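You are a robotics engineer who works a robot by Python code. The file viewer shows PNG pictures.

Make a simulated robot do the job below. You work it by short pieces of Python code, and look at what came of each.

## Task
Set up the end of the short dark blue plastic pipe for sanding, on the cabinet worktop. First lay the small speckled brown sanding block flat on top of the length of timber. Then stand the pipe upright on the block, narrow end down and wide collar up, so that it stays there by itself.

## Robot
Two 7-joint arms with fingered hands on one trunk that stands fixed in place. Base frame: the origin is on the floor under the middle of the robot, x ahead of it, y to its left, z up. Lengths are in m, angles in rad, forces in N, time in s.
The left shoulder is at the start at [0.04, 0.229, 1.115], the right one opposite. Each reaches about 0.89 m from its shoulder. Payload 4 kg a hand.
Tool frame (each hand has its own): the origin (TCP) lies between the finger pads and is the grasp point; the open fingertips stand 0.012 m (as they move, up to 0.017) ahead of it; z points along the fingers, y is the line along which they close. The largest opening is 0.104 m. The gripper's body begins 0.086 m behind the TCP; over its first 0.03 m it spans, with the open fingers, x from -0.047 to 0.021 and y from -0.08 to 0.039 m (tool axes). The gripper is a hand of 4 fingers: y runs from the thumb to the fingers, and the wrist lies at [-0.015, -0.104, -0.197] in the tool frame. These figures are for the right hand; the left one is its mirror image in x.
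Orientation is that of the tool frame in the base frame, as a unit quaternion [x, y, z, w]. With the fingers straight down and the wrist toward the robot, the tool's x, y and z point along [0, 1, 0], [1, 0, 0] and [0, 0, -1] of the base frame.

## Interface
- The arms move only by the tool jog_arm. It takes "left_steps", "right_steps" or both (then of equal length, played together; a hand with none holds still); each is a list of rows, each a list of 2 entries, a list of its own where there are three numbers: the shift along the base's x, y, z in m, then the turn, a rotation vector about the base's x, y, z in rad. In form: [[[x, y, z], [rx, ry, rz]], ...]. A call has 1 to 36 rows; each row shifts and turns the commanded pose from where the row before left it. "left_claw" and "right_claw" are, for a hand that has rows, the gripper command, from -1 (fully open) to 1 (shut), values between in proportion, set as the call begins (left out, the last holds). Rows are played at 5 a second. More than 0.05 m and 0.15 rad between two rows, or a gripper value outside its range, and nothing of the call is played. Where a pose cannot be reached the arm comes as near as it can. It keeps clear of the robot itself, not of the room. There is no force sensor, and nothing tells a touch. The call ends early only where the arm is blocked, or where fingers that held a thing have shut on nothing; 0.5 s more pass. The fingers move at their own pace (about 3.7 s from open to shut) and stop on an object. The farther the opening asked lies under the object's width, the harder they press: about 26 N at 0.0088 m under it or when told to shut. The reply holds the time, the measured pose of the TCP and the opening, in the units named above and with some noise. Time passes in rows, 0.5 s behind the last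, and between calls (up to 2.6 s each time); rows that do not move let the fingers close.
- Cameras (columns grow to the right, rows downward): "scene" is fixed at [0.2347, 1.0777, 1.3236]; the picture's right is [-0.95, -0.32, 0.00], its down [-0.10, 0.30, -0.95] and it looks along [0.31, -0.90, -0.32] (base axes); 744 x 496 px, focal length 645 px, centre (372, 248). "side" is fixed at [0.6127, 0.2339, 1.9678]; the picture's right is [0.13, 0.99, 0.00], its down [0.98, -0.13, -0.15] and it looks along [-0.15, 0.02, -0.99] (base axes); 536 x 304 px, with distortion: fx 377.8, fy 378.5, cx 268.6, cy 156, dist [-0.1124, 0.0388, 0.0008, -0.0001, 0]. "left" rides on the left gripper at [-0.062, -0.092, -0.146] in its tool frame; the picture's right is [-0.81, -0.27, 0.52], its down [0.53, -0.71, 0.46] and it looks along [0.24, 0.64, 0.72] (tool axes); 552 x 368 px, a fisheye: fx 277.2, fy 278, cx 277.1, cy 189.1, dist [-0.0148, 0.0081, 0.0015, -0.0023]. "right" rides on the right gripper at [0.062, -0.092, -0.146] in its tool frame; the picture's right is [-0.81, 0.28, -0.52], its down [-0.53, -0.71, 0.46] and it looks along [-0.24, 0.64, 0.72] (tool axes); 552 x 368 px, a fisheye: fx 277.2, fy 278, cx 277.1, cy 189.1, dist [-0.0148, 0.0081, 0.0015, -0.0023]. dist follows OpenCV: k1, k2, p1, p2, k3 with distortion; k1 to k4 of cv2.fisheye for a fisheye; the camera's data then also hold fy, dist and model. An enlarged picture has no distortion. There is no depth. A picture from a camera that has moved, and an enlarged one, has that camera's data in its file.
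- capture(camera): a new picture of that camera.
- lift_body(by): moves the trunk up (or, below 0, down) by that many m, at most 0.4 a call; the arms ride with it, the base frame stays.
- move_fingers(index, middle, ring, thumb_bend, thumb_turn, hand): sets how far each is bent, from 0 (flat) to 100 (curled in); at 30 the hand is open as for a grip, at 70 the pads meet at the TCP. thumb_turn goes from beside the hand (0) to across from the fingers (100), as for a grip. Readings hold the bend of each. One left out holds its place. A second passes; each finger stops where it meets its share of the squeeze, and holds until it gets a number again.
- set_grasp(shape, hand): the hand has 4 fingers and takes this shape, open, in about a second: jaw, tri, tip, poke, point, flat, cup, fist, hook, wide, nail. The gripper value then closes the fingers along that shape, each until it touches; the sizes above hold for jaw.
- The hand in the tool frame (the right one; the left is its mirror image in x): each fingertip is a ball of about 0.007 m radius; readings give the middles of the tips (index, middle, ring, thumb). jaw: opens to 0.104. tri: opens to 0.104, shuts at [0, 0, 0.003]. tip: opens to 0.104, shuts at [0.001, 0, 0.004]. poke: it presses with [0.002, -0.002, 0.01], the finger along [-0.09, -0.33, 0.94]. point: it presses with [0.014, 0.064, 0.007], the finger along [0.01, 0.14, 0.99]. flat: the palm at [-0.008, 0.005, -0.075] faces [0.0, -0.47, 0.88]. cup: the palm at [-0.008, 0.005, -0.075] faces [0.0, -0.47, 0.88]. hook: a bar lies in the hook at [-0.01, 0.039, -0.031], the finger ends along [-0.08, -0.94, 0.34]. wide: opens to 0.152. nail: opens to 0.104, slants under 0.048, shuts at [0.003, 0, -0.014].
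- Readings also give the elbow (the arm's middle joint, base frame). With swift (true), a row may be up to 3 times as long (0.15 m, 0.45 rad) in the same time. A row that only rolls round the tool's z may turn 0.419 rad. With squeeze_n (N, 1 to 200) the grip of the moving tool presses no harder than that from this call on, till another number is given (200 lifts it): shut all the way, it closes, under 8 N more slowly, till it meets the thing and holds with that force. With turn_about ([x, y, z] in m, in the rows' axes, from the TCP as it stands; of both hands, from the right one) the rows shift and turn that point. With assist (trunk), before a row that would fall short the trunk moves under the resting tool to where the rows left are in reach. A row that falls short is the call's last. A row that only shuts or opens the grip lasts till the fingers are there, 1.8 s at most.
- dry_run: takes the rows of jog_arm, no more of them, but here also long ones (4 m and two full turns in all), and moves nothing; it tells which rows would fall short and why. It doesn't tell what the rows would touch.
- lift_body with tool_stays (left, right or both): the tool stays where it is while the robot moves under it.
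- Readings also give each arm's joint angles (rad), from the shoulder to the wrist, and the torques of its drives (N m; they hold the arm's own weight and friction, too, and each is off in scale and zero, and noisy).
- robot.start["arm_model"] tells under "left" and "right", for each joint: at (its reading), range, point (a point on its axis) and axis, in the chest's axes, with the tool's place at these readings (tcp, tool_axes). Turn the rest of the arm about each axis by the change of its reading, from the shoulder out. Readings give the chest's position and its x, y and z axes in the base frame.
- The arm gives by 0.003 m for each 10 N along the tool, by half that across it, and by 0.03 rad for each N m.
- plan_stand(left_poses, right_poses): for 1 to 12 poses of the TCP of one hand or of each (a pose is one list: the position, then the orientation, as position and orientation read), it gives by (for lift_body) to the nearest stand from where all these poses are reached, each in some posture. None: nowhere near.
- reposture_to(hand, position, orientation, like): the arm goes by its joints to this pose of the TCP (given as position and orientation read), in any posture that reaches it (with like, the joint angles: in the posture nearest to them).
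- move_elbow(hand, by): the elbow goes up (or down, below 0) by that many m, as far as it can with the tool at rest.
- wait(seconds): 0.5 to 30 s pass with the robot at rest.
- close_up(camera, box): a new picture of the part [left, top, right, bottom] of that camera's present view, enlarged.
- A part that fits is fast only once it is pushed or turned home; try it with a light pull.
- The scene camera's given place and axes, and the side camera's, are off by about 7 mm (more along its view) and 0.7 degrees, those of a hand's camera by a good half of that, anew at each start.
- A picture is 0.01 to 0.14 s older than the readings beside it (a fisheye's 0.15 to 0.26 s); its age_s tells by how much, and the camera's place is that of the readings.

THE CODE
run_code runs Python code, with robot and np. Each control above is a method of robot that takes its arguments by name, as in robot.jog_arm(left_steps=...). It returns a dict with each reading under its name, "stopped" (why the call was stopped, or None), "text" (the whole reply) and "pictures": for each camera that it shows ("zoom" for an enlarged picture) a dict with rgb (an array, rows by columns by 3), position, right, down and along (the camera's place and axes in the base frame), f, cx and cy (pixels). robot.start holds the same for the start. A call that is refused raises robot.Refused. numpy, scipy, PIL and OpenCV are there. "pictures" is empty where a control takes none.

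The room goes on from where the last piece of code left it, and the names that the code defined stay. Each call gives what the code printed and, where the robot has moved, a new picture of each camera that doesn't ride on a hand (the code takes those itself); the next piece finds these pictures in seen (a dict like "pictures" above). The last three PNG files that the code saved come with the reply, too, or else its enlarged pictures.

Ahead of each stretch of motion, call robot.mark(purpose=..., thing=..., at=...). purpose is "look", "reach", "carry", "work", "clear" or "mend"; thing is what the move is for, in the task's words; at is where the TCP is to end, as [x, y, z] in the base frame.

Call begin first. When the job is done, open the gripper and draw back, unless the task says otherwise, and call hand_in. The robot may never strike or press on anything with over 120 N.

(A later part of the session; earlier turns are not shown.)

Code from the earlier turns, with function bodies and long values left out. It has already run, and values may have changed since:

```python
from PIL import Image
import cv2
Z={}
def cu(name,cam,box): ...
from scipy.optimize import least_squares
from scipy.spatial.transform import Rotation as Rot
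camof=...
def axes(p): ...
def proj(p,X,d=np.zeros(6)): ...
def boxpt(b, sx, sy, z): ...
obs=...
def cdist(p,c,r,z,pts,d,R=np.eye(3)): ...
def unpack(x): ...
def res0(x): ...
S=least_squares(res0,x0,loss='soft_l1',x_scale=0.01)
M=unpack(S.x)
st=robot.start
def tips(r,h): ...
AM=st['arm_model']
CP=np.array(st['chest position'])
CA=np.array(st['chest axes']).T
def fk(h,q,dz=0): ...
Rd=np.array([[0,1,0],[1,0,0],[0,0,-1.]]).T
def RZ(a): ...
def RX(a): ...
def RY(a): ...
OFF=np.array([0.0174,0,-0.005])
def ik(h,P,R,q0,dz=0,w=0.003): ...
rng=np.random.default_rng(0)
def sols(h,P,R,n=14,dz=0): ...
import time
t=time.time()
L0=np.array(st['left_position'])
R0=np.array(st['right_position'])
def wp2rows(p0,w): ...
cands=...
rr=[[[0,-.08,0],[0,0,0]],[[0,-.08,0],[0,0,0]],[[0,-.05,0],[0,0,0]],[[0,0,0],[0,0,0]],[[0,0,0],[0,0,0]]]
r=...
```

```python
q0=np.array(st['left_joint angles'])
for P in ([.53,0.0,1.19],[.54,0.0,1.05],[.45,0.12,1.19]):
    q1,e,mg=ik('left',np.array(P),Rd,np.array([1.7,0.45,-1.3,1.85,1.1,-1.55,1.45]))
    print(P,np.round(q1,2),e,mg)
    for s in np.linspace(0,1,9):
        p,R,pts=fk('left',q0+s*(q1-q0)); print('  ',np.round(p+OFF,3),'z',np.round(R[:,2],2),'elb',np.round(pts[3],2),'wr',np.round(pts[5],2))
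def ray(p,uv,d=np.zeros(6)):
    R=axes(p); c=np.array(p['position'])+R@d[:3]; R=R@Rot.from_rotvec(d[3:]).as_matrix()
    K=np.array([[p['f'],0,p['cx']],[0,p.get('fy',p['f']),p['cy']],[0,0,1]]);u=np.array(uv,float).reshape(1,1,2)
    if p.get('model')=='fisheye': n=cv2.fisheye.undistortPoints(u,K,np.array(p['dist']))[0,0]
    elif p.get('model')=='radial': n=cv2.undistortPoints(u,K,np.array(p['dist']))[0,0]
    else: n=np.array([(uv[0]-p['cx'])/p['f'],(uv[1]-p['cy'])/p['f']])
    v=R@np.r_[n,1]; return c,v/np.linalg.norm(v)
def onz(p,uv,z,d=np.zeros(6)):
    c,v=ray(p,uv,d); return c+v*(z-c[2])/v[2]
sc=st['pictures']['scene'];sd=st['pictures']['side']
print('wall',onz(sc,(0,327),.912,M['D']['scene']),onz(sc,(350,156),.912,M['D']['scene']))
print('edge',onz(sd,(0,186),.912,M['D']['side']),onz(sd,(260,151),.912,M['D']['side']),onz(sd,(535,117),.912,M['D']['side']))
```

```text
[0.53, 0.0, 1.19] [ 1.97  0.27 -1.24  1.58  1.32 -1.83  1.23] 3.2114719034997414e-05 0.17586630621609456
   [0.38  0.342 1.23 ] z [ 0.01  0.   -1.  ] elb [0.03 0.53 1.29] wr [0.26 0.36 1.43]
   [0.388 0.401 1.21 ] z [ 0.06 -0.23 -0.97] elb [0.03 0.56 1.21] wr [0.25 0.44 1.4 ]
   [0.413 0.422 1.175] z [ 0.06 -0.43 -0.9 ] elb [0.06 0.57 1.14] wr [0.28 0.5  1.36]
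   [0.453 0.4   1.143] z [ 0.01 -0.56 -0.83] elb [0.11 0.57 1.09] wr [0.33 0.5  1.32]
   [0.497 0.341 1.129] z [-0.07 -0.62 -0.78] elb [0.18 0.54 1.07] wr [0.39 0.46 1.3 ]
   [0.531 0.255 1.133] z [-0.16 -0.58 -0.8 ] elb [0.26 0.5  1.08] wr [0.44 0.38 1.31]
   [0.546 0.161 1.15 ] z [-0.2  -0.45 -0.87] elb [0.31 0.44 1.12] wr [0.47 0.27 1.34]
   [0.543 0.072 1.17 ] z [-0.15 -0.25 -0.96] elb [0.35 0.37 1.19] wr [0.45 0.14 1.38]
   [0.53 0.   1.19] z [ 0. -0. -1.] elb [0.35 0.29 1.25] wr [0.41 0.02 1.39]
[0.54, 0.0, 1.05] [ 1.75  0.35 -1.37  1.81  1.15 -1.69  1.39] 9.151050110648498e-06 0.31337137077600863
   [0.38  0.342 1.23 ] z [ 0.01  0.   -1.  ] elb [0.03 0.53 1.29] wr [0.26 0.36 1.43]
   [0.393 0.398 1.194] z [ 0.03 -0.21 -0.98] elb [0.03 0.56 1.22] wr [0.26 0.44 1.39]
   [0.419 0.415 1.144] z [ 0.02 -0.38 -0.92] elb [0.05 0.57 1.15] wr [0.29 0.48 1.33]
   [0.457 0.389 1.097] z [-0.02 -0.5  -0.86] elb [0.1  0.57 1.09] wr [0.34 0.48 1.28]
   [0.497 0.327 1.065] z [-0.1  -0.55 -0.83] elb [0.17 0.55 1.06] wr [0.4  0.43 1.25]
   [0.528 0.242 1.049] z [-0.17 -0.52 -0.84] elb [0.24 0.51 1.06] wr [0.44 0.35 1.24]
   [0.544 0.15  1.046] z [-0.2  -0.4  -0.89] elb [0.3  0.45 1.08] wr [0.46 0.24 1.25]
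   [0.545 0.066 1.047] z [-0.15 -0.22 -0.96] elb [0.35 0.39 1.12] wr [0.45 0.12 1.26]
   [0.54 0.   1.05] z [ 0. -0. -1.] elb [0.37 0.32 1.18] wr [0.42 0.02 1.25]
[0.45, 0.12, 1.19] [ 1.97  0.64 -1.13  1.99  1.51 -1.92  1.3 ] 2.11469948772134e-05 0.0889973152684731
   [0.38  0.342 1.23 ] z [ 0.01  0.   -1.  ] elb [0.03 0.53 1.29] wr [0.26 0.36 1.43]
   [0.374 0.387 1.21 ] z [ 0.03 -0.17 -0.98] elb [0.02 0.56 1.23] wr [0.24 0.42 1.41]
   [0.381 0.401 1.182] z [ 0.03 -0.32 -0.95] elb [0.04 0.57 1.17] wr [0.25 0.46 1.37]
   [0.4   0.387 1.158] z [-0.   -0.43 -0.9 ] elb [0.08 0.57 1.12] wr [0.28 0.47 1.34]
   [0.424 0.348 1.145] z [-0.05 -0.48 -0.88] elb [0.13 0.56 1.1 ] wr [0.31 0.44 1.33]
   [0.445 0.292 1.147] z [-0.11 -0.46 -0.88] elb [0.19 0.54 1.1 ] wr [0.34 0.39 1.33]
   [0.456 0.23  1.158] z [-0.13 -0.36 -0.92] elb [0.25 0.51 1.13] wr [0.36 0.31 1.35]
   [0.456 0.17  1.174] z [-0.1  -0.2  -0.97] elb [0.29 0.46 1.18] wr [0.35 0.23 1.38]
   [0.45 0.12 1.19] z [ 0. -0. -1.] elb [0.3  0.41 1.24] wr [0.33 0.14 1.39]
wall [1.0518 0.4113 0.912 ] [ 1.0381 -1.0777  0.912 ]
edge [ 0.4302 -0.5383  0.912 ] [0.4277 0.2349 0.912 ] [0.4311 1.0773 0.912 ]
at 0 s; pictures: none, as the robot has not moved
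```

```python
P=np.array([.42,.22,1.17])
q1,e,mg=ik('left',P,Rd,np.array([1.6,1.0,-0.8,2.1,1.6,-1.8,1.0]))
print(np.round(q1,2),e,mg)
for s in np.linspace(0,1,7):
    p,R,pts=fk('left',q0+s*(q1-q0)); print('  ',np.round(p+OFF,3),'z',np.round(R[:,2],2),'elb',np.round(pts[3],2))
def show(r,h='left'):
    print('stopped:',r['stopped'],'t',r.get('t'))
    for k in r:
        if k.startswith(h+'_') or k.startswith('chest pos'): print(k,r[k])
robot.mark(purpose='reach',thing='sanding block',at=[0.56,-0.005,0.927])
r=robot.reposture_to(hand='left',position=list(P),orientation=list(Rot.from_matrix(Rd).as_quat()),like=list(q1))
print(r['text'])
```

```text
[ 1.77  0.9  -0.87  2.16  1.53 -2.01  1.16] 1.773905625055706e-05 0.0005282184645678534
   [0.38  0.342 1.23 ] z [ 0.01  0.   -1.  ] elb [0.03 0.53 1.29]
   [0.366 0.39  1.203] z [ 0.02 -0.14 -0.99] elb [0.02 0.56 1.22]
   [0.369 0.399 1.169] z [ 0.   -0.26 -0.96] elb [0.04 0.57 1.16]
   [0.385 0.375 1.146] z [-0.03 -0.33 -0.94] elb [0.09 0.57 1.12]
   [0.405 0.329 1.139] z [-0.07 -0.3  -0.95] elb [0.15 0.56 1.11]
   [0.418 0.274 1.149] z [-0.07 -0.19 -0.98] elb [0.22 0.53 1.13]
   [0.42 0.22 1.17] z [ 0. -0. -1.] elb [0.26 0.48 1.18]
t: 5.7
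left_position: [0.4201, 0.22, 1.171]
left_orientation: [0.707, 0.707, 0.0, 0.002]
left_gripper_width: 0.1034
left_shape: jaw
left_bend: [30.0, 30.0, 30.0, 30.0, 97.0]
left_fingertips: [[-0.0064, 0.058, 0.0029], [0.0117, 0.0592, 0.0041], [0.0282, 0.0599, -0.0001], [-0.0002, -0.0601, 0.0026]]
left_joint angles: [2.077, 1.007, -1.241, 2.168, 1.616, -1.78, 1.155]
left_joint torques: [8.17, -3.88, 4.57, -2.47, -0.38, 0.4, 0.1]
left_elbow: [0.2179, 0.503, 1.2233]
right_position: [0.3841, -0.0258, 1.2641]
right_orientation: [0.707, 0.707, -0.001, 0.001]
right_gripper_width: 0.1038
right_shape: jaw
right_bend: [30.0, 30.0, 30.0, 30.0, 97.0]
right_fingertips: [[0.0061, 0.0577, 0.0029], [-0.011, 0.0587, 0.0032], [-0.0274, 0.0591, -0.0004], [0.0005, -0.0595, 0.0021]]
right_joint angles: [2.562, 0.429, -1.545, 1.812, -1.236, 1.656, -1.74]
right_joint torques: [10.62, 0.43, 4.39, -5.48, -0.58, -0.08, -0.03]
right_elbow: [0.2179, -0.3442, 1.3853]
trunk travel left (down, up): [-0.321, 0.186]
chest position: [0.0146, 0.0003, 1.1137]
chest axes: [[0.9999, 0.0001, -0.0133], [-0.0001, 1.0, 0.0], [0.0133, 0.0, 0.9999]]
at 6 s; pictures: scene, side
```

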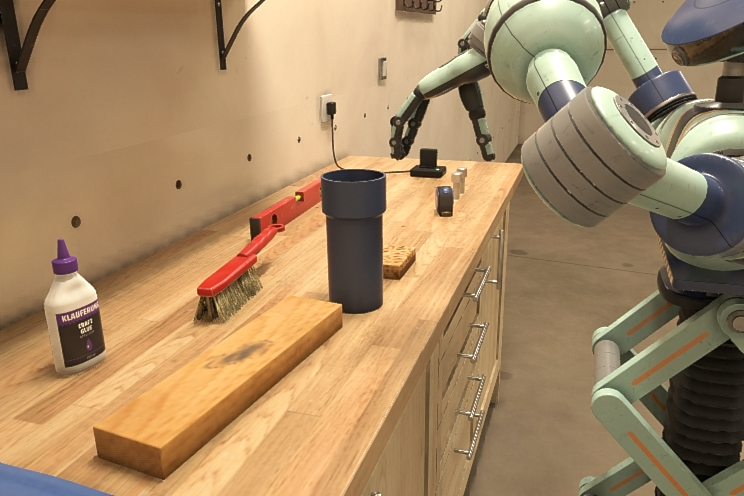

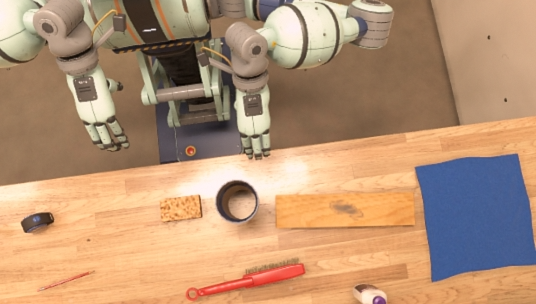

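```python
from scipy.interpolate import PchipInterpolator, CubicSpline
last=r
CMD={'left':(P.copy(),Rd.copy()),'right':(R0.copy(),Rd.copy())}
def path(h,wps,n=None,v=0.04,w=0.12):
    p0,Ra=CMD[h]; Ps=[p0]+[np.array(a[0],float) for a in wps]; Rs=[Ra]+[a[1] for a in wps]
    rv=[Rot.from_matrix(R@Ra.T).as_rotvec() for R in Rs]
    d=[max(np.linalg.norm(Ps[i+1]-Ps[i])/v,Rot.from_matrix(Rs[i+1]@Rs[i].T).magnitude()/w,1e-3) for i in range(len(wps))]
    s=np.r_[0,np.cumsum(d)]; f=PchipInterpolator(s,np.c_[Ps,rv])
    if n is None: n=int(np.ceil(s[-1]))+2
    wt=np.ones(n)
    if n>=5: wt[0]=wt[-1]=.35; wt[1]=wt[-2]=.75
    u=np.r_[0,np.cumsum(wt)]/wt.sum()*s[-1]; X=f(u)
    poses=[(x[:3],Rot.from_rotvec(x[3:]).as_matrix()@Ra) for x in X]
    rows=[[(b[0]-a[0]).tolist(),Rot.from_matrix(b[1]@a[1].T).as_rotvec().tolist()] for a,b in zip(poses,poses[1:])]
    return rows,poses
rowsL,posL=path('left',[([.46,.12,1.165],Rd),([.51,.03,1.13],Rd),([.555,-.004,1.05],Rd),([.56,-.004,1.0],Rd)])
rowsR,posR=path('right',[([.384,-.25,1.265],Rd)],n=7)
rowsR+= [[[0,0,0],[0,0,0]]]*(len(rowsL)-7)
print(len(rowsL),np.array([p for p,_ in posL]))
print(robot.dry_run(left_steps=rowsL+[[[0,0,-.066],[0,0,0]]],right_steps=rowsR+[[[0,0,0],[0,0,0]]])['text'])
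p=robot.capture(camera='left')['pictures']['left'];Z['left1']=p
Image.fromarray(p['rgb']).resize((1104,736),Image.LANCZOS).save('left1.png')
def boxof(cam,X,mg=8):
    p=robot.capture(camera=cam)['pictures'][cam]; uv=proj(p,np.array(X),M['D'][cam]); h,w=p['rgb'].shape[:2]
    return [int(max(0,uv[:,0].min()-mg)),int(max(0,uv[:,1].min()-mg)),int(min(w,uv[:,0].max()+mg)),int(min(h,uv[:,1].max()+mg))]
def corners(b,z0,h): return np.array([boxpt(b,sx,sy,z) for z in (z0+h,z0) for sx,sy in((-1,1),(-1,-1),(1,-1),(1,1))])
cu('lb1','left',boxof('left',corners(M['b'],M['z0'],M['hb'])))
print(proj(Z['lb1'],corners(M['b'],M['z0'],M['hb']),M['D']['left']))
```

```text
12 [[ 0.42    0.22    1.17  ]
 [ 0.4242  0.2078  1.1699]
 [ 0.4335  0.1823  1.1692]
 [ 0.4469  0.1492  1.1674]
 [ 0.4612  0.1173  1.1647]
 [ 0.477   0.0841  1.1577]
 [ 0.4939  0.0525  1.1451]
 [ 0.5107  0.0293  1.1293]
 [ 0.5298  0.012   1.1053]
 [ 0.5478 -0.0008  1.0732]
 [ 0.5566 -0.004   1.0398]
 [ 0.5596 -0.004   1.0131]
 [ 0.56   -0.004   1.    ]]
every row is in reach
left fingertips at the last pose, as now bent (base frame): [[0.618, -0.01, 0.931], [0.619, 0.007, 0.93], [0.62, 0.024, 0.934], [0.501, -0.004, 0.932]]
right fingertips at the last pose, as now bent (base frame): [[0.439, -0.244, 1.263], [0.44, -0.261, 1.262], [0.44, -0.278, 1.266], [0.322, -0.25, 1.264]]
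lb1 (552, 552, 3) {'position': array([0.328 , 0.1582, 1.3175]), 'right': array([-0.2746, -0.8123, -0.5146]), 'down': array([-0.7128,  0.5312, -0.458 ]), 'along': array([ 0.6453,  0.241 , -0.7249]), 'f': 1099.0, 'cx': -504.1, 'cy': 500.9, 'age_s': 0.198}
[[151.2627 416.3372]
 [472.4841 230.3296]
 [327.7332 136.045 ]
 [ 45.6839 310.5271]
 [157.5351 453.9959]
 [462.4946 280.3116]
 [325.5053 185.7005]
 [ 56.064  349.4924]]
at 6 s; pictures: scene, side, left1.png, lb1.png
```

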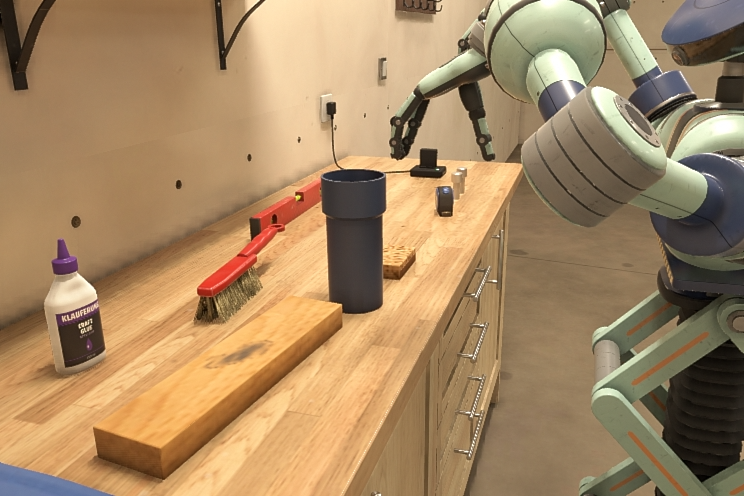

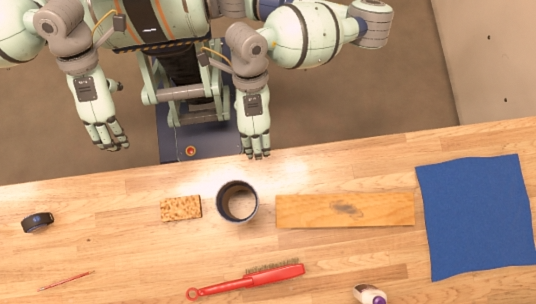

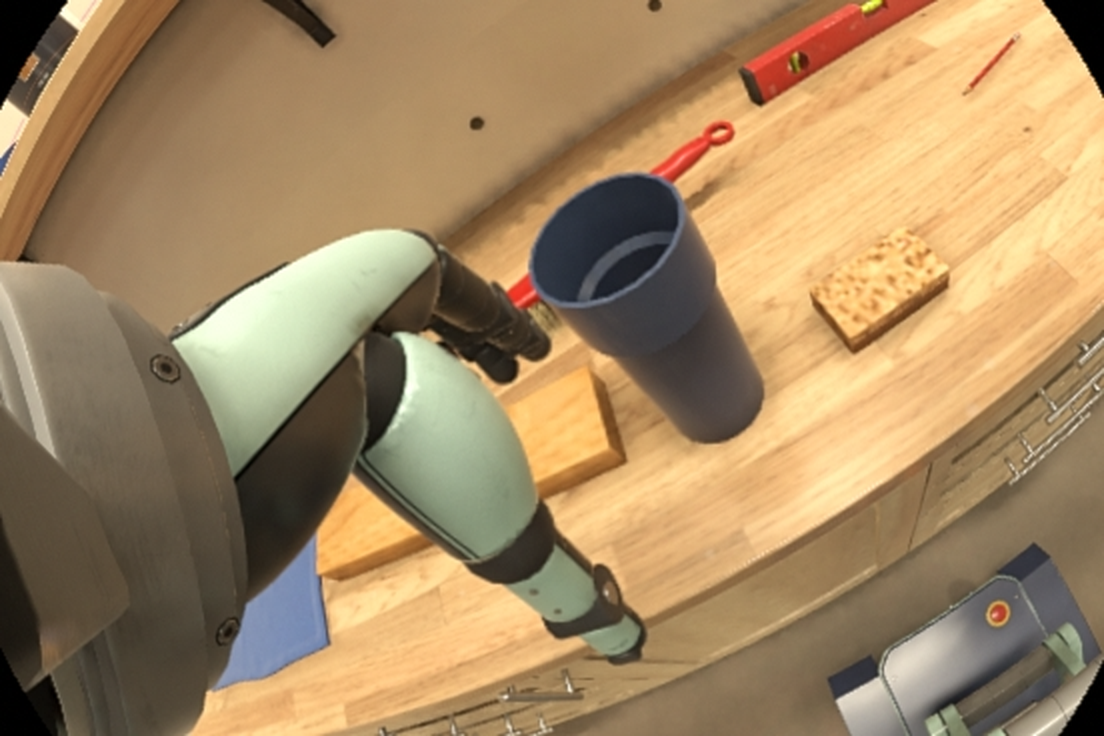

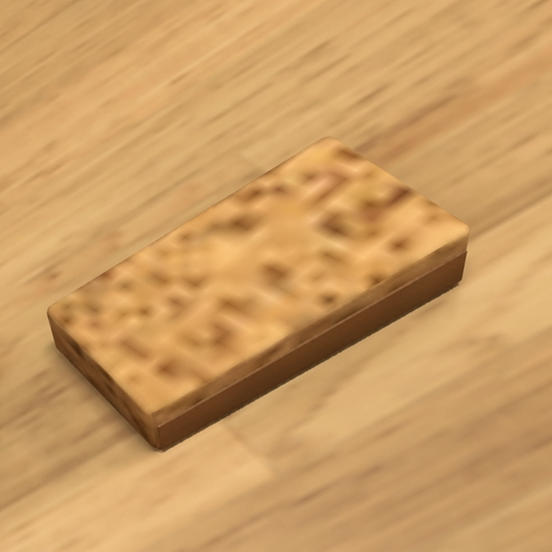

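```python
robot.mark(purpose='reach',thing='sanding block',at=[0.56,-0.004,0.934])
r=robot.jog_arm(left_steps=rowsL,right_steps=rowsR,left_claw=-0.7); show(r); last=r
CMD['left']=posL[-1];CMD['right']=posR[-1]
def snap(name,cam='left'):
    p=robot.capture(camera=cam)['pictures'][cam];Z[name]=p;camof[name]=cam
    Image.fromarray(p['rgb']).resize((1104,736),Image.LANCZOS).save(name+'.png')
snap('left2')
cu('lb2','left',boxof('left',corners(M['b'],M['z0'],M['hb'])))
print(proj(Z['lb2'],corners(M['b'],M['z0'],M['hb']),M['D']['left']))
cu('sb2','scene',[340,170,490,290])
print(tips(r,'left'),proj(Z['sb2'],tips(r,'left'),M['D']['scene']),2*proj(Z['left2'],tips(r,'left'),M['D']['left']))
```

```text
stopped: None t 9.3
left_position [0.5611, -0.0054, 1.0001]
left_orientation [0.707, 0.708, -0.001, 0.0]
left_gripper_width 0.0909
left_shape jaw
left_bend [35.0, 36.0, 36.0, 35.0, 98.0]
left_fingertips [[-0.0056, 0.0527, 0.0049], [0.0106, 0.0512, 0.0048], [0.0269, 0.0518, -0.0004], [-0.0006, -0.0518, 0.0023]]
left_joint angles [1.789, 0.347, -1.571, 1.77, 1.136, -1.508, 1.436]
left_joint torques [13.22, 0.59, 6.27, -0.47, -0.46, 0.23, 0.07]
left_elbow [0.3644, 0.3163, 1.1878]
chest position [0.0147, 0.0003, 1.1139]
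lb2 (552, 552, 3) {'position': array([ 0.4702, -0.068 ,  1.1464]), 'right': array([-0.2747, -0.8118, -0.5152]), 'down': array([-0.7135,  0.5313, -0.4566]), 'along': array([ 0.6445,  0.2421, -0.7253]), 'f': 851.8, 'cx': 109.2, 'cy': 7.8, 'age_s': 0.21}
[[ 87.1712 447.4122]
 [468.7663 253.333 ]
 [346.8133  53.5576]
 [ 35.2389 238.6145]
 [138.1691 455.0025]
 [491.3844 279.4994]
 [375.2843  91.0011]
 [ 82.6802 259.654 ]]
sb2 (496, 744, 3) {'position': array([0.2347, 1.0777, 1.3236]), 'right': array([-0.9465, -0.3226,  0.    ]), 'down': array([-0.103 ,  0.3024, -0.9476]), 'along': array([ 0.3057, -0.897 , -0.3194]), 'f': 2665.1, 'cx': 194.3, 'cy': 322.4, 'age_s': 0.132}
[[ 0.6138 -0.0109  0.9951]
 [ 0.6123  0.0053  0.9952]
 [ 0.6129  0.0216  1.0004]
 [ 0.5093 -0.0061  0.9979]] [[169.3205 212.9602]
 [160.76   222.7593]
 [147.1271 221.2524]
 [394.1814 228.1619]] [[538.9448 364.0272]
 [507.3712 388.3898]
 [468.1381 402.89  ]
 [612.831  619.8726]]
at 9 s; pictures: scene, side, left2.png, lb2.png, sb2.png
```

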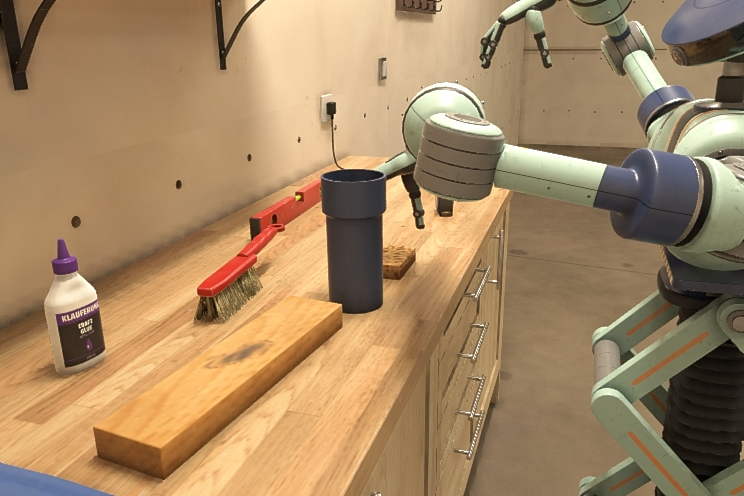

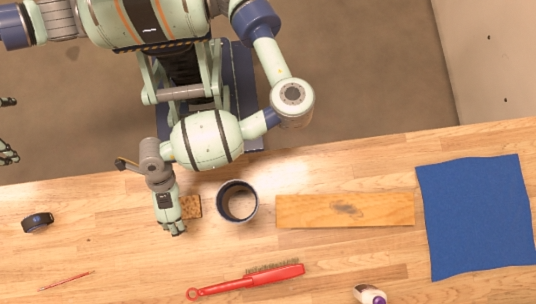

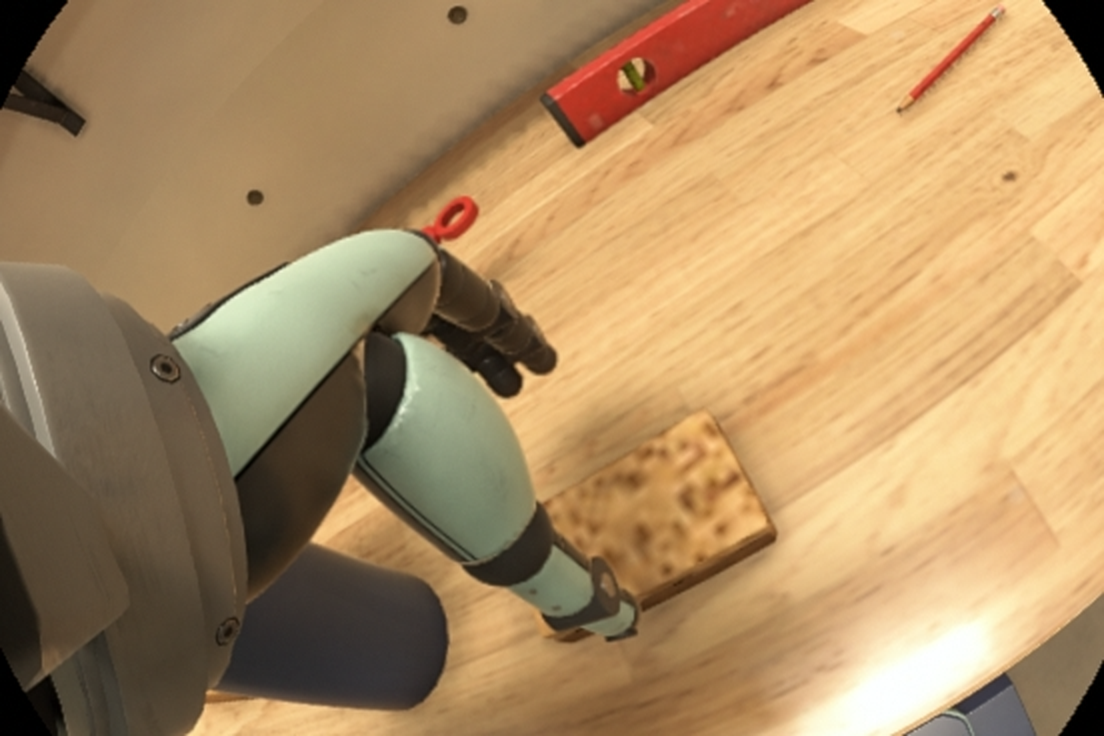

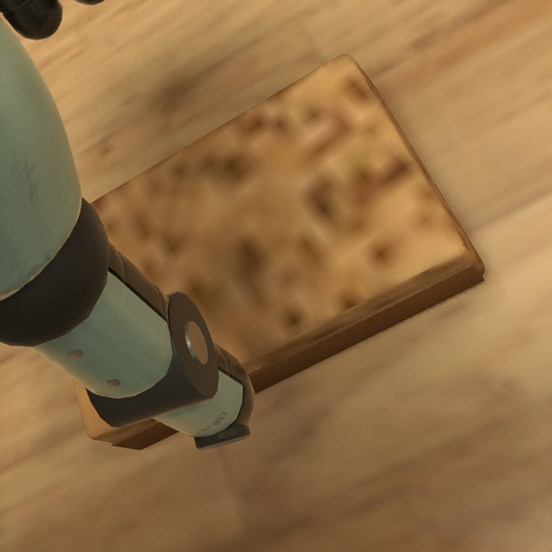

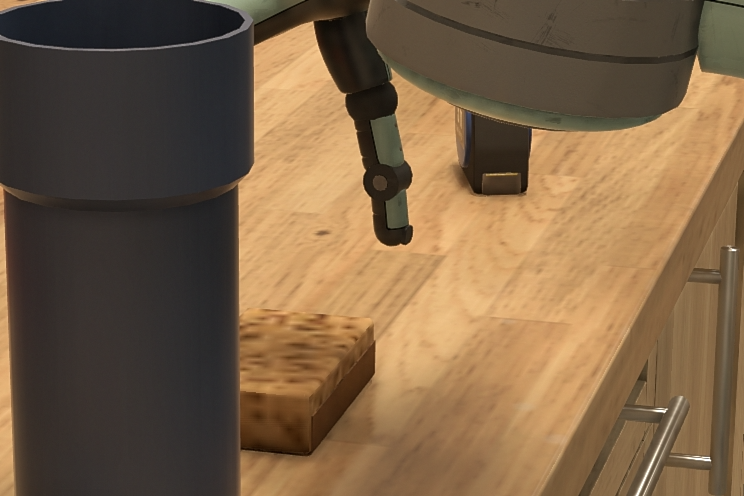

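```python
cu('f1','side',[150,95,290,235])
q=np.array(r['left_joint angles']);p,Rq,pts=fk('left',q);print(p,pts)
print(proj(Z['f1'],pts[3:],M['D']['side']))
camof.update(lb1='left',lb2='left',sb2='scene',h1='scene',h2='side',h3='side')
obs+=[('b',-1,1,1,{'lb1':(152,416),'lb2':(89,443)}),('b',-1,-1,1,{'lb1':(472,228),'lb2':(467,251)}),('b',1,-1,1,{'lb1':(329,134),'lb2':(349,53)}),('b',1,1,1,{'lb1':(45,309)}),
('b',-1,1,0,{'lb1':(159,452),'lb2':(138,450)}),('b',-1,-1,0,{'lb1':(463,281),'lb2':(487,277)})]
tipobs=[('h1',tips(st,'left')[3],(440,413)),('h1',tips(st,'right')[3],(530,241)),('sb2',tips(r,'left')[3],(391,229))]
def res1(x):
    m=unpack(x); return np.r_[res0(x),np.concatenate([(proj(Z[n],X,m['D'][camof[n]])[0]-uv)/2.5 for n,X,uv in tipobs])]
S=least_squares(res1,S.x,loss='soft_l1',x_scale=0.01); M=unpack(S.x)
for k,v in M.items(): print(k,v)
print(np.sqrt(np.diag(np.linalg.inv(S.jac.T@S.jac)))[:19])
```

```text
f1 (306, 536, 3) {'position': array([0.6127, 0.2339, 1.9678]), 'right': array([0.1344, 0.9909, 0.    ]), 'down': array([ 0.979 , -0.1328, -0.1549]), 'along': array([-0.1535,  0.0208, -0.9879]), 'f': 816.0, 'cx': 374.7, 'cy': 133.3, 'age_s': 0.114}
[ 0.5476 -0.0046  1.0075] [[0.0398 0.1582 1.1146]
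 [0.0397 0.2292 1.1146]
 [0.1346 0.2644 1.1356]
 [0.3661 0.3178 1.1869]
 [0.41   0.2224 1.1967]
 [0.4408 0.0103 1.2035]
 [0.4745 0.0103 1.1599]]
[[425.0969   4.271 ]
 [335.0263  56.4229]
 [117.8669 113.9437]
 [134.1033 154.6586]]
z0 0.9111571602387649
b [ 0.5592 -0.0015  0.0045  0.0611  0.1087]
hb 0.02679606515156814
t [ 0.6224  0.4444 -0.1161  0.0868  0.3786]
ht 0.035861534521132346
pc [0.569  0.1694]
r 0.04357809361603215
R 0.04951329726813455
H 0.2084347881901961
Hc 0.15436900342374027
D {'scene': array([-0.0013,  0.0013,  0.0068,  0.0071,  0.0044,  0.0147]), 'side': array([-0.0004, -0.0011, -0.0015,  0.0037,  0.0006, -0.0052]), 'left': array([-0.0001,  0.0025, -0.0044, -0.0059, -0.0046, -0.0006]), 'right': array([ 0.0004,  0.0019,  0.0028,  0.0011,  0.0008, -0.0038])}
[0.0013 0.0011 0.0018 0.003  0.0003 0.0003 0.0004 0.0016 0.0021 0.0028 0.0006 0.0012 0.0005 0.001  0.0018 0.0007 0.0003 0.0007 0.0007]
at 9 s; pictures: f1.png
```

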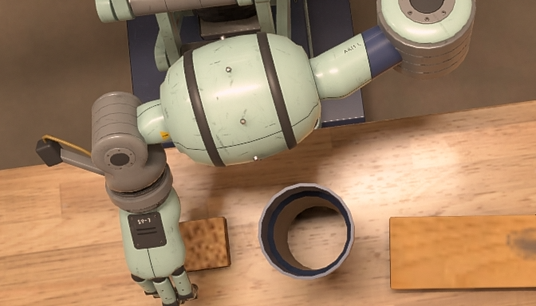

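```python
ZR=[[0,0,0],[0,0,0]]
def go(wps,n=None,v=0.04,w=0.12,pre=0,**k):
    global last
    rows,poses=path('left',wps,n,v,w)
    r=robot.jog_arm(left_steps=[ZR]*pre+rows,**k); CMD['left']=poses[-1]; last=r; show(r); return r
robot.mark(purpose='reach',thing='sanding block',at=[0.559,-0.004,0.930])
r=go([([.5585,-.004,.930],Rd)],n=4)
if r['stopped'] is None:
    r=robot.jog_arm(left_steps=[ZR],left_claw=1,squeeze_n=10); show(r); last=r
snap('left3'); cu('sb3','scene',[360,220,450,290])
```

```text
stopped: None t 10.6
left_position [0.5582, -0.0043, 0.9285]
left_orientation [0.707, 0.708, -0.001, 0.0]
left_gripper_width 0.0909
left_shape jaw
left_bend [35.0, 36.0, 36.0, 35.0, 98.0]
left_fingertips [[-0.0056, 0.0527, 0.0049], [0.0106, 0.0512, 0.0048], [0.0269, 0.0518, -0.0004], [-0.0006, -0.0518, 0.0023]]
left_joint angles [1.689, 0.354, -1.658, 1.812, 1.011, -1.44, 1.518]
left_joint torques [13.3, 0.25, 6.59, -0.09, -0.51, 0.2, 0.03]
left_elbow [0.3698, 0.3174, 1.1548]
chest position [0.0151, 0.0004, 1.1139]
stopped: None t 12.9
left_position [0.5582, -0.0044, 0.9288]
left_orientation [0.707, 0.708, -0.001, 0.0]
left_gripper_width 0.0566
left_shape jaw
left_bend [50.0, 50.0, 51.0, 47.0, 99.0]
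left_fingertips [[-0.0054, 0.0331, 0.0044], [0.0107, 0.0336, 0.0047], [0.0282, 0.032, 0.0], [-0.0008, -0.0394, 0.0029]]
left_joint angles [1.691, 0.354, -1.658, 1.812, 1.011, -1.44, 1.518]
left_joint torques [13.5, 0.65, 6.46, 0.15, -0.44, 0.08, 0.03]
left_elbow [0.3698, 0.3174, 1.1548]
chest position [0.015, 0.0003, 1.1139]
sb3 (496, 744, 3) {'position': array([0.2347, 1.0777, 1.3236]), 'right': array([-0.9465, -0.3226,  0.    ]), 'down': array([-0.103 ,  0.3024, -0.9476]), 'along': array([ 0.3057, -0.897 , -0.3194]), 'f': 4568.7, 'cx': 138.2, 'cy': 198.4, 'age_s': 0.127}
at 13 s; pictures: scene, side, left3.png, sb3.png
```

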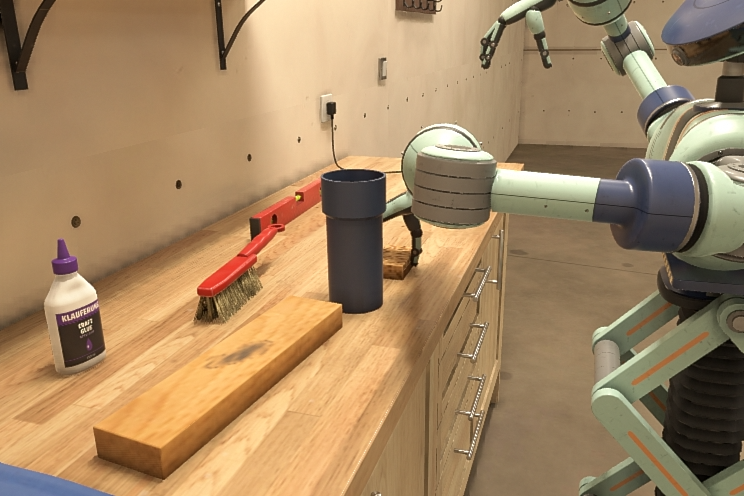

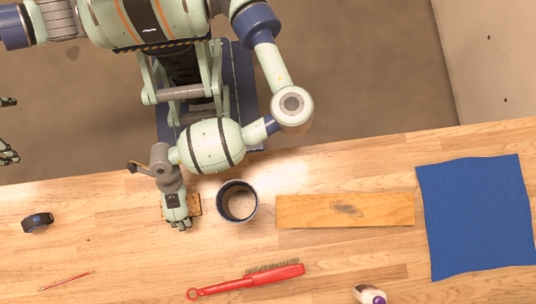

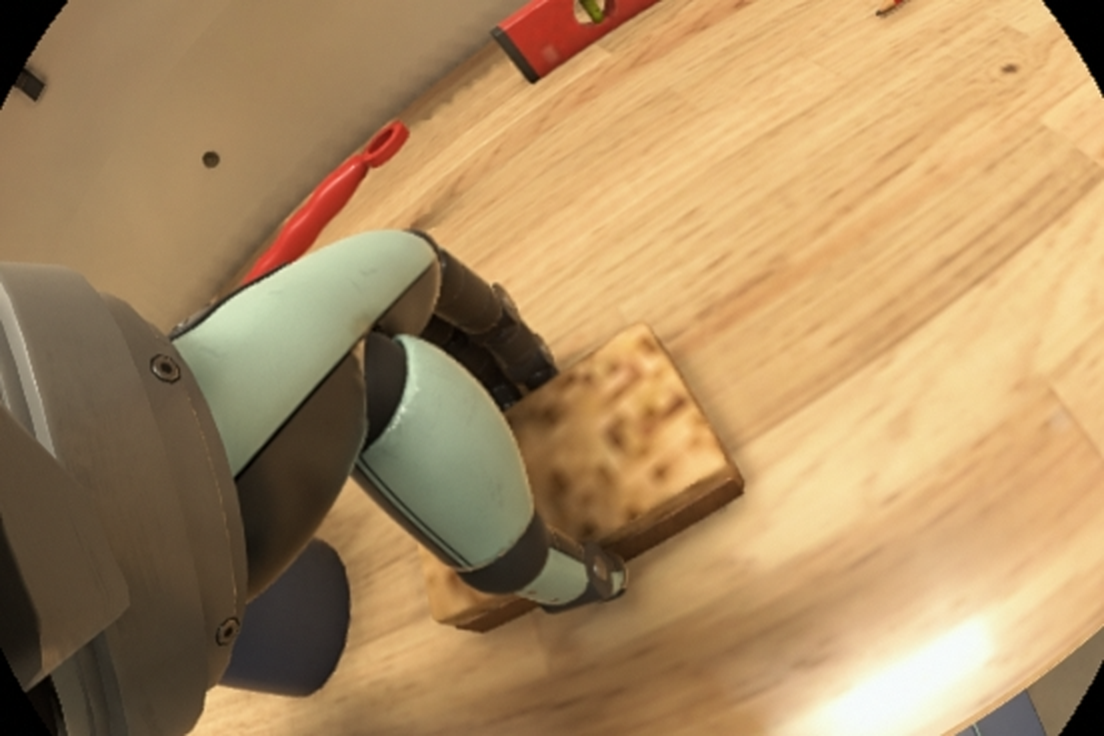

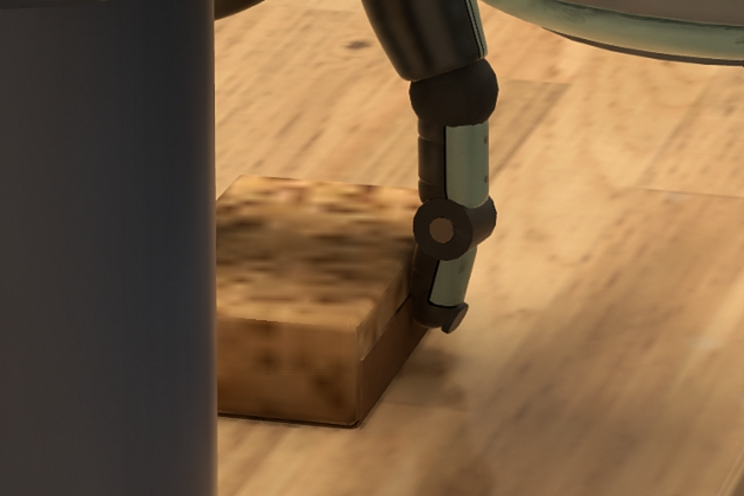

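```python
cu('lb3','left',boxof('left',corners(M['b'],M['z0'],M['hb'])));camof['lb3']='left'
grip_b=dict(last)
def Rs(psi): 
    z=np.array([np.cos(psi),np.sin(psi),0]);x=np.array([0,0,-1.]);return np.array([x,np.cross(z,x),z]).T
Rt=RZ(M['t'][2])@Rd
Tb=np.r_[M['t'][:2],0]-Rt@np.array([0.003,-0.003,0]); Tb[2]=0.9288+M['ht']
print(Tb)
wpc=[([.545,-.002,.97],Rd),([.455,.05,1.02],Rd),([.425,.17,1.04],RZ(-.03)@Rd),([.46,.30,1.04],RZ(-.07)@Rd),([.58,.42,1.025],Rt),(Tb+[0,0,.022],Rt)]
rows,poses=path('left',wpc);print(len(rows));print(np.array([p for p,_ in poses]))
print(robot.dry_run(left_steps=rows)['text'])
def longrows(p0,R0_,w):
    o=[]
    for p,R in w:
        o.append([(np.array(p)-p0).tolist(),Rot.from_matrix(R@R0_.T).as_rotvec().tolist()]);p0,R0_=np.array(p),R
    return o
pc=np.r_[M['pc'],1.03]
for psi,psi2 in [(-1.1,-0.8)]:
    w=wpc+[(Tb,Rt),(Tb+[0,0,.06],Rt),(pc-.1*Rs(psi)[:,2],Rs(psi)),(pc,Rs(psi)),(pc+[0,0,.09],Rs(psi)),(np.r_[M['t'][:2],1.12],Rs(psi2)),(np.r_[M['t'][:2],1.093],Rs(psi2)),(np.r_[M['t'][:2],1.093]-.15*Rs(psi2)[:,2],Rs(psi2))]
    print(robot.dry_run(left_steps=longrows(*CMD['left'],w))['text'])
    q=np.array(last['left_joint angles'])
    for p,R in w:
        q,e,mg=ik('left',np.array(p),R,q);print(np.round(p,3),np.round(q,2),round(e,4),round(mg,2),np.round(fk('left',q)[2][3],2))
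```

```text
lb3 (552, 552, 3) {'position': array([ 0.4671, -0.0655,  1.0767]), 'right': array([-0.2754, -0.8114, -0.5156]), 'down': array([-0.7142,  0.5317, -0.4553]), 'along': array([ 0.6435,  0.2428, -0.7259]), 'f': 734.1, 'cx': 236.9, 'cy': 140.1, 'age_s': 0.206}
[0.6251 0.4411 0.9647]
19
[[ 0.5585 -0.004   0.93  ]
 [ 0.5553 -0.0038  0.9443]
 [ 0.5453 -0.002   0.9696]
 [ 0.5187  0.0071  0.9911]
 [ 0.4827  0.0257  1.0077]
 [ 0.456   0.0485  1.0194]
 [ 0.4425  0.0775  1.0282]
 [ 0.4316  0.1156  1.0355]
 [ 0.4255  0.1558  1.0396]
 [ 0.4266  0.1932  1.04  ]
 [ 0.4345  0.2314  1.04  ]
 [ 0.4468  0.2686  1.04  ]
 [ 0.4609  0.302   1.04  ]
 [ 0.4805  0.333   1.0391]
 [ 0.5072  0.3629  1.0368]
 [ 0.5375  0.3899  1.033 ]
 [ 0.5677  0.4122  1.0278]
 [ 0.5951  0.4285  1.0168]
 [ 0.6155  0.4377  0.9969]
 [ 0.6251  0.4411  0.9867]]
every row is in reach
left fingertips at the last pose, as now bent (base frame): [[0.657, 0.431, 0.983], [0.659, 0.448, 0.983], [0.661, 0.465, 0.987], [0.586, 0.445, 0.984]]
left hand would fall short: row 14 (row 14: joint 1, 7 at its end (1 is at the shoulder); short by 0.014 m and 0.017 rad; another posture of the arm reaches the last pose; with assist the robot looks for a place from which the rows are in reach)
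left fingertips at the last pose, as now bent (base frame): [[0.544, 0.572, 1.099], [0.544, 0.572, 1.082], [0.542, 0.575, 1.065], [0.492, 0.523, 1.094]]
[ 0.545 -0.002  0.97 ] [ 1.75  0.37 -1.61  1.86  1.1  -1.5   1.52] 0.0 0.5 [0.37 0.32 1.17]
[0.455 0.05  1.02 ] [ 1.87  0.54 -1.51  2.21  1.26 -1.65  1.64] 0.0 0.31 [0.34 0.38 1.21]
[0.425 0.17  1.04 ] [ 1.9   0.97 -1.44  2.4   1.36 -1.6   1.4 ] 0.0 0.11 [0.25 0.5  1.19]
[0.46 0.3  1.04] [ 1.86  1.33 -1.44  2.26  1.39 -1.42  0.88] 0.0 0.26 [0.15 0.56 1.15]
[0.58  0.42  1.025] [ 1.76  1.26 -1.48  1.68  1.46 -1.22  0.33] 0.0001 0.79 [0.17 0.55 1.14]
[0.625 0.441 0.987] [ 1.68  1.17 -1.5   1.48  1.47 -1.11  0.22] 0.0 0.9 [0.2  0.53 1.13]
[0.625 0.441 0.965] [ 1.64  1.18 -1.52  1.49  1.45 -1.06  0.23] 0.0 0.95 [0.2  0.54 1.13]
[0.625 0.441 1.025] [ 1.74  1.15 -1.48  1.45  1.49 -1.19  0.2 ] 0.0 0.82 [0.21 0.53 1.15]
[0.524 0.258 1.03 ] [ 1.42  1.54 -1.75  2.26  2.25  0.38  0.71] 0.0001 0.26 [0.08 0.57 1.1 ]
[0.569 0.169 1.03 ] [ 1.52  1.22 -1.83  2.22  2.59  0.61  0.42] 0.0001 0.28 [0.18 0.54 1.1 ]
[0.569 0.169 1.12 ] [ 2.12  1.19 -2.21  2.26  2.86  0.58  0.41] 0.0002 0.0 [0.18 0.54 1.18]
[0.622 0.444 1.12 ] [ 2.19  1.53 -2.23  1.82  2.86  0.14  0.3 ] 0.0001 0.0 [0.08 0.57 1.12]
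[0.622 0.444 1.093] [ 2.06  1.53 -2.17  1.82  2.44  0.17  0.7 ] 0.0003 0.4 [0.08 0.57 1.12]
[0.518 0.552 1.093] [ 2.22  1.91 -2.11  1.77  2.49 -0.27  0.49] 0.0001 0.38 [-0.02  0.56  1.05]
at 13 s; pictures: scene, side, lb3.png
```

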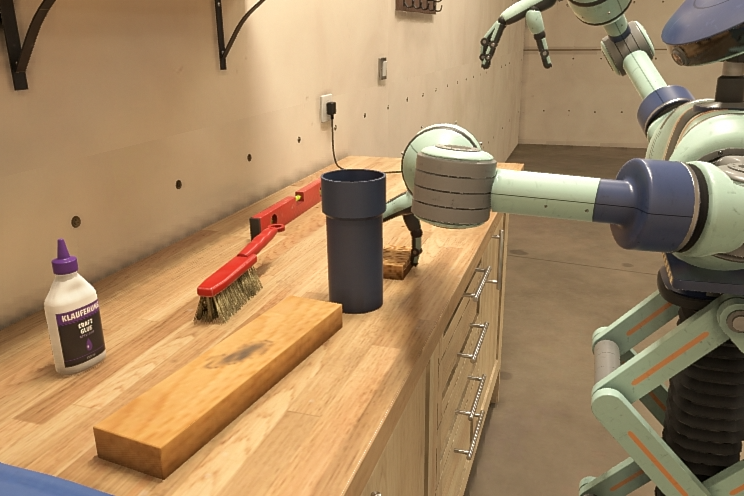

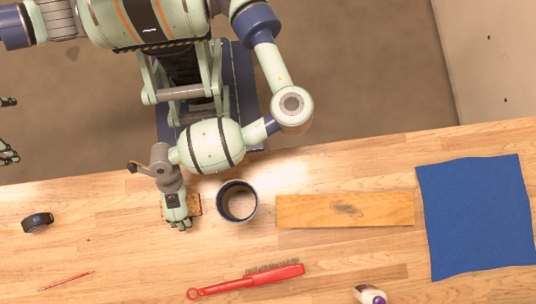

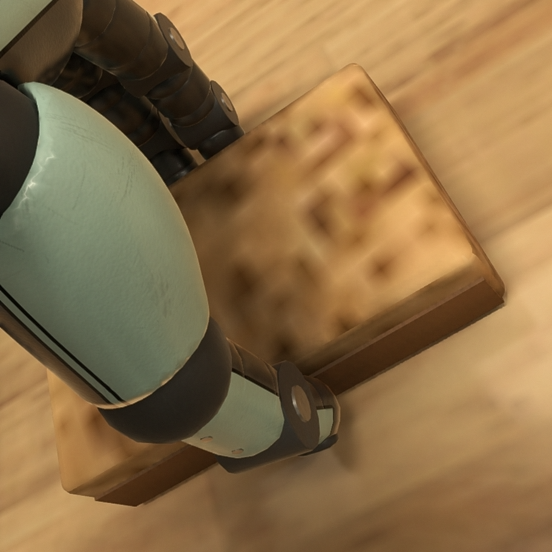

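```python
robot.mark(purpose='carry',thing='sanding block',at=[float(a) for a in Tb])
r=go(wpc)
snap('left4'); cu('sb4','scene',[170,260,350,400]); cu('t4','side',[260,160,430,260])
camof.update(sb4='scene',t4='side')
print(tips(r,'left'),proj(Z['sb4'],tips(r,'left'),M['D']['scene']))
print(2*proj(Z['left4'],corners(M['t'],M['z0'],M['ht']),M['D']['left']))
```

```text
stopped: None t 17.2
left_position [0.6244, 0.4388, 0.9874]
left_orientation [0.748, 0.664, -0.001, 0.001]
left_gripper_width 0.0563
left_shape jaw
left_bend [50.0, 50.0, 51.0, 47.0, 99.0]
left_fingertips [[-0.0054, 0.0331, 0.0044], [0.0107, 0.0336, 0.0047], [0.0282, 0.032, 0.0], [-0.0012, -0.0402, 0.0029]]
left_joint angles [1.674, 1.166, -1.492, 1.478, 1.461, -1.103, 0.216]
left_joint torques [10.4, -1.02, 6.84, 0.84, -0.02, 1.17, 0.02]
left_elbow [0.2034, 0.5348, 1.133]
chest position [0.0146, 0.0004, 1.1157]
sb4 (496, 744, 3) {'position': array([0.2347, 1.0777, 1.3236]), 'right': array([-0.9465, -0.3226,  0.    ]), 'down': array([-0.103 ,  0.3024, -0.9476]), 'along': array([ 0.3057, -0.897 , -0.3194]), 'f': 2284.4, 'cx': 768.8, 'cy': -42.5, 'age_s': 0.108}
t4 (306, 536, 3) {'position': array([0.6127, 0.2339, 1.9678]), 'right': array([0.1344, 0.9909, 0.    ]), 'down': array([ 0.979 , -0.1328, -0.1549]), 'along': array([-0.1535,  0.0208, -0.9879]), 'f': 1127.1, 'cx': 33.3, 'cy': -12.1, 'age_s': 0.124}
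[[0.6566 0.4295 0.983 ]
 [0.659  0.4454 0.9827]
 [0.6595 0.463  0.9873]
 [0.5843 0.4424 0.9845]] [[229.9416 212.7581]
 [199.951  231.1399]
 [169.7621 239.5686]
 [396.237  249.6029]]
[[ 322.3841  727.2464]
 [1061.9759  331.2619]
 [ 921.5373  195.9893]
 [ 307.0026  584.7311]
 [ 372.2612  729.5708]
 [1042.9929  376.2863]
 [ 923.6595  247.525 ]
 [ 352.3329  597.085 ]]
at 17 s; pictures: scene, side, left4.png, sb4.png, t4.png
```

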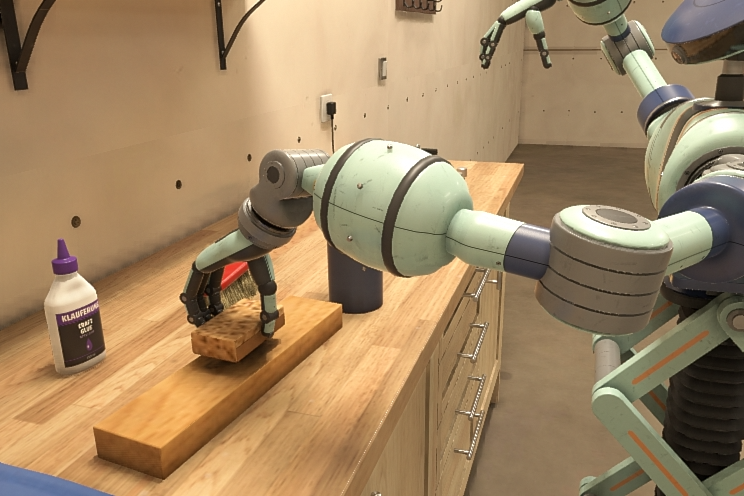

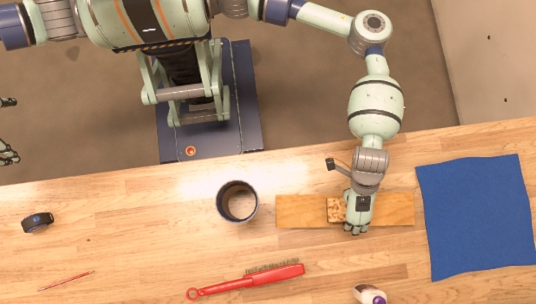

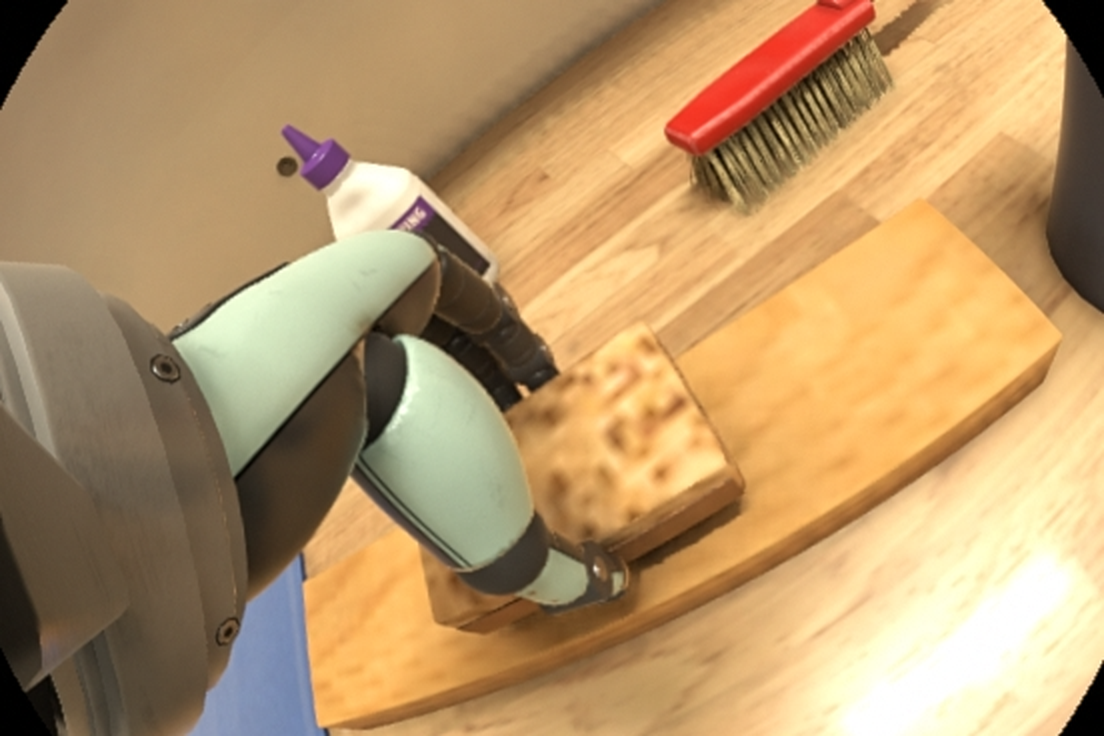

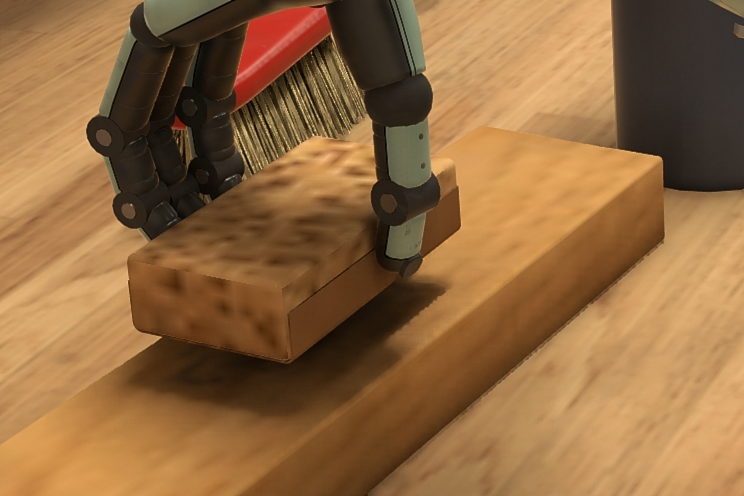

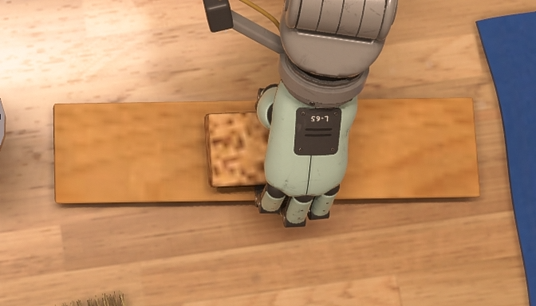

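```python
robot.mark(purpose='carry',thing='sanding block',at=[float(a) for a in Tb])
r=robot.jog_arm(left_steps=[[[0,0,-.011],[0,0,0]],[[0,0,-.008],[0,0,0]],[[0,0,-.0035],[0,0,0]]]); show(r)
CMD['left']=(CMD['left'][0]+[0,0,-.0225],CMD['left'][1])
if r['stopped'] is None and r['left_position'][2]<0.9662:
    robot.mark(purpose='clear',thing='sanding block',at=[float(a) for a in Tb])
    r=robot.jog_arm(left_steps=[ZR],left_claw=-0.65); show(r)
last=r
snap('left5'); cu('sb5','scene',[170,260,350,400]);camof['sb5']='scene'
```

```text
stopped: None t 18.1
left_position [0.6249, 0.4399, 0.9664]
left_orientation [0.748, 0.664, 0.001, 0.001]
left_gripper_width 0.0566
left_shape jaw
left_bend [51.0, 50.0, 51.0, 47.0, 100.0]
left_fingertips [[-0.0052, 0.0328, 0.0042], [0.0107, 0.0336, 0.0047], [0.0269, 0.0322, 0.0005], [0.0003, -0.0411, 0.0034]]
left_joint angles [1.632, 1.173, -1.496, 1.485, 1.445, -1.058, 0.223]
left_joint torques [9.54, 0.52, 5.79, 0.56, 0.03, 0.6, -0.04]
left_elbow [0.2014, 0.5337, 1.1298]
chest position [0.0143, 0.0002, 1.1157]
sb5 (496, 744, 3) {'position': array([0.2347, 1.0777, 1.3236]), 'right': array([-0.9465, -0.3226,  0.    ]), 'down': array([-0.103 ,  0.3024, -0.9476]), 'along': array([ 0.3057, -0.897 , -0.3194]), 'f': 2284.4, 'cx': 768.8, 'cy': -42.5, 'age_s': 0.128}
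at 18 s; pictures: scene, side, left5.png, sb5.png
```

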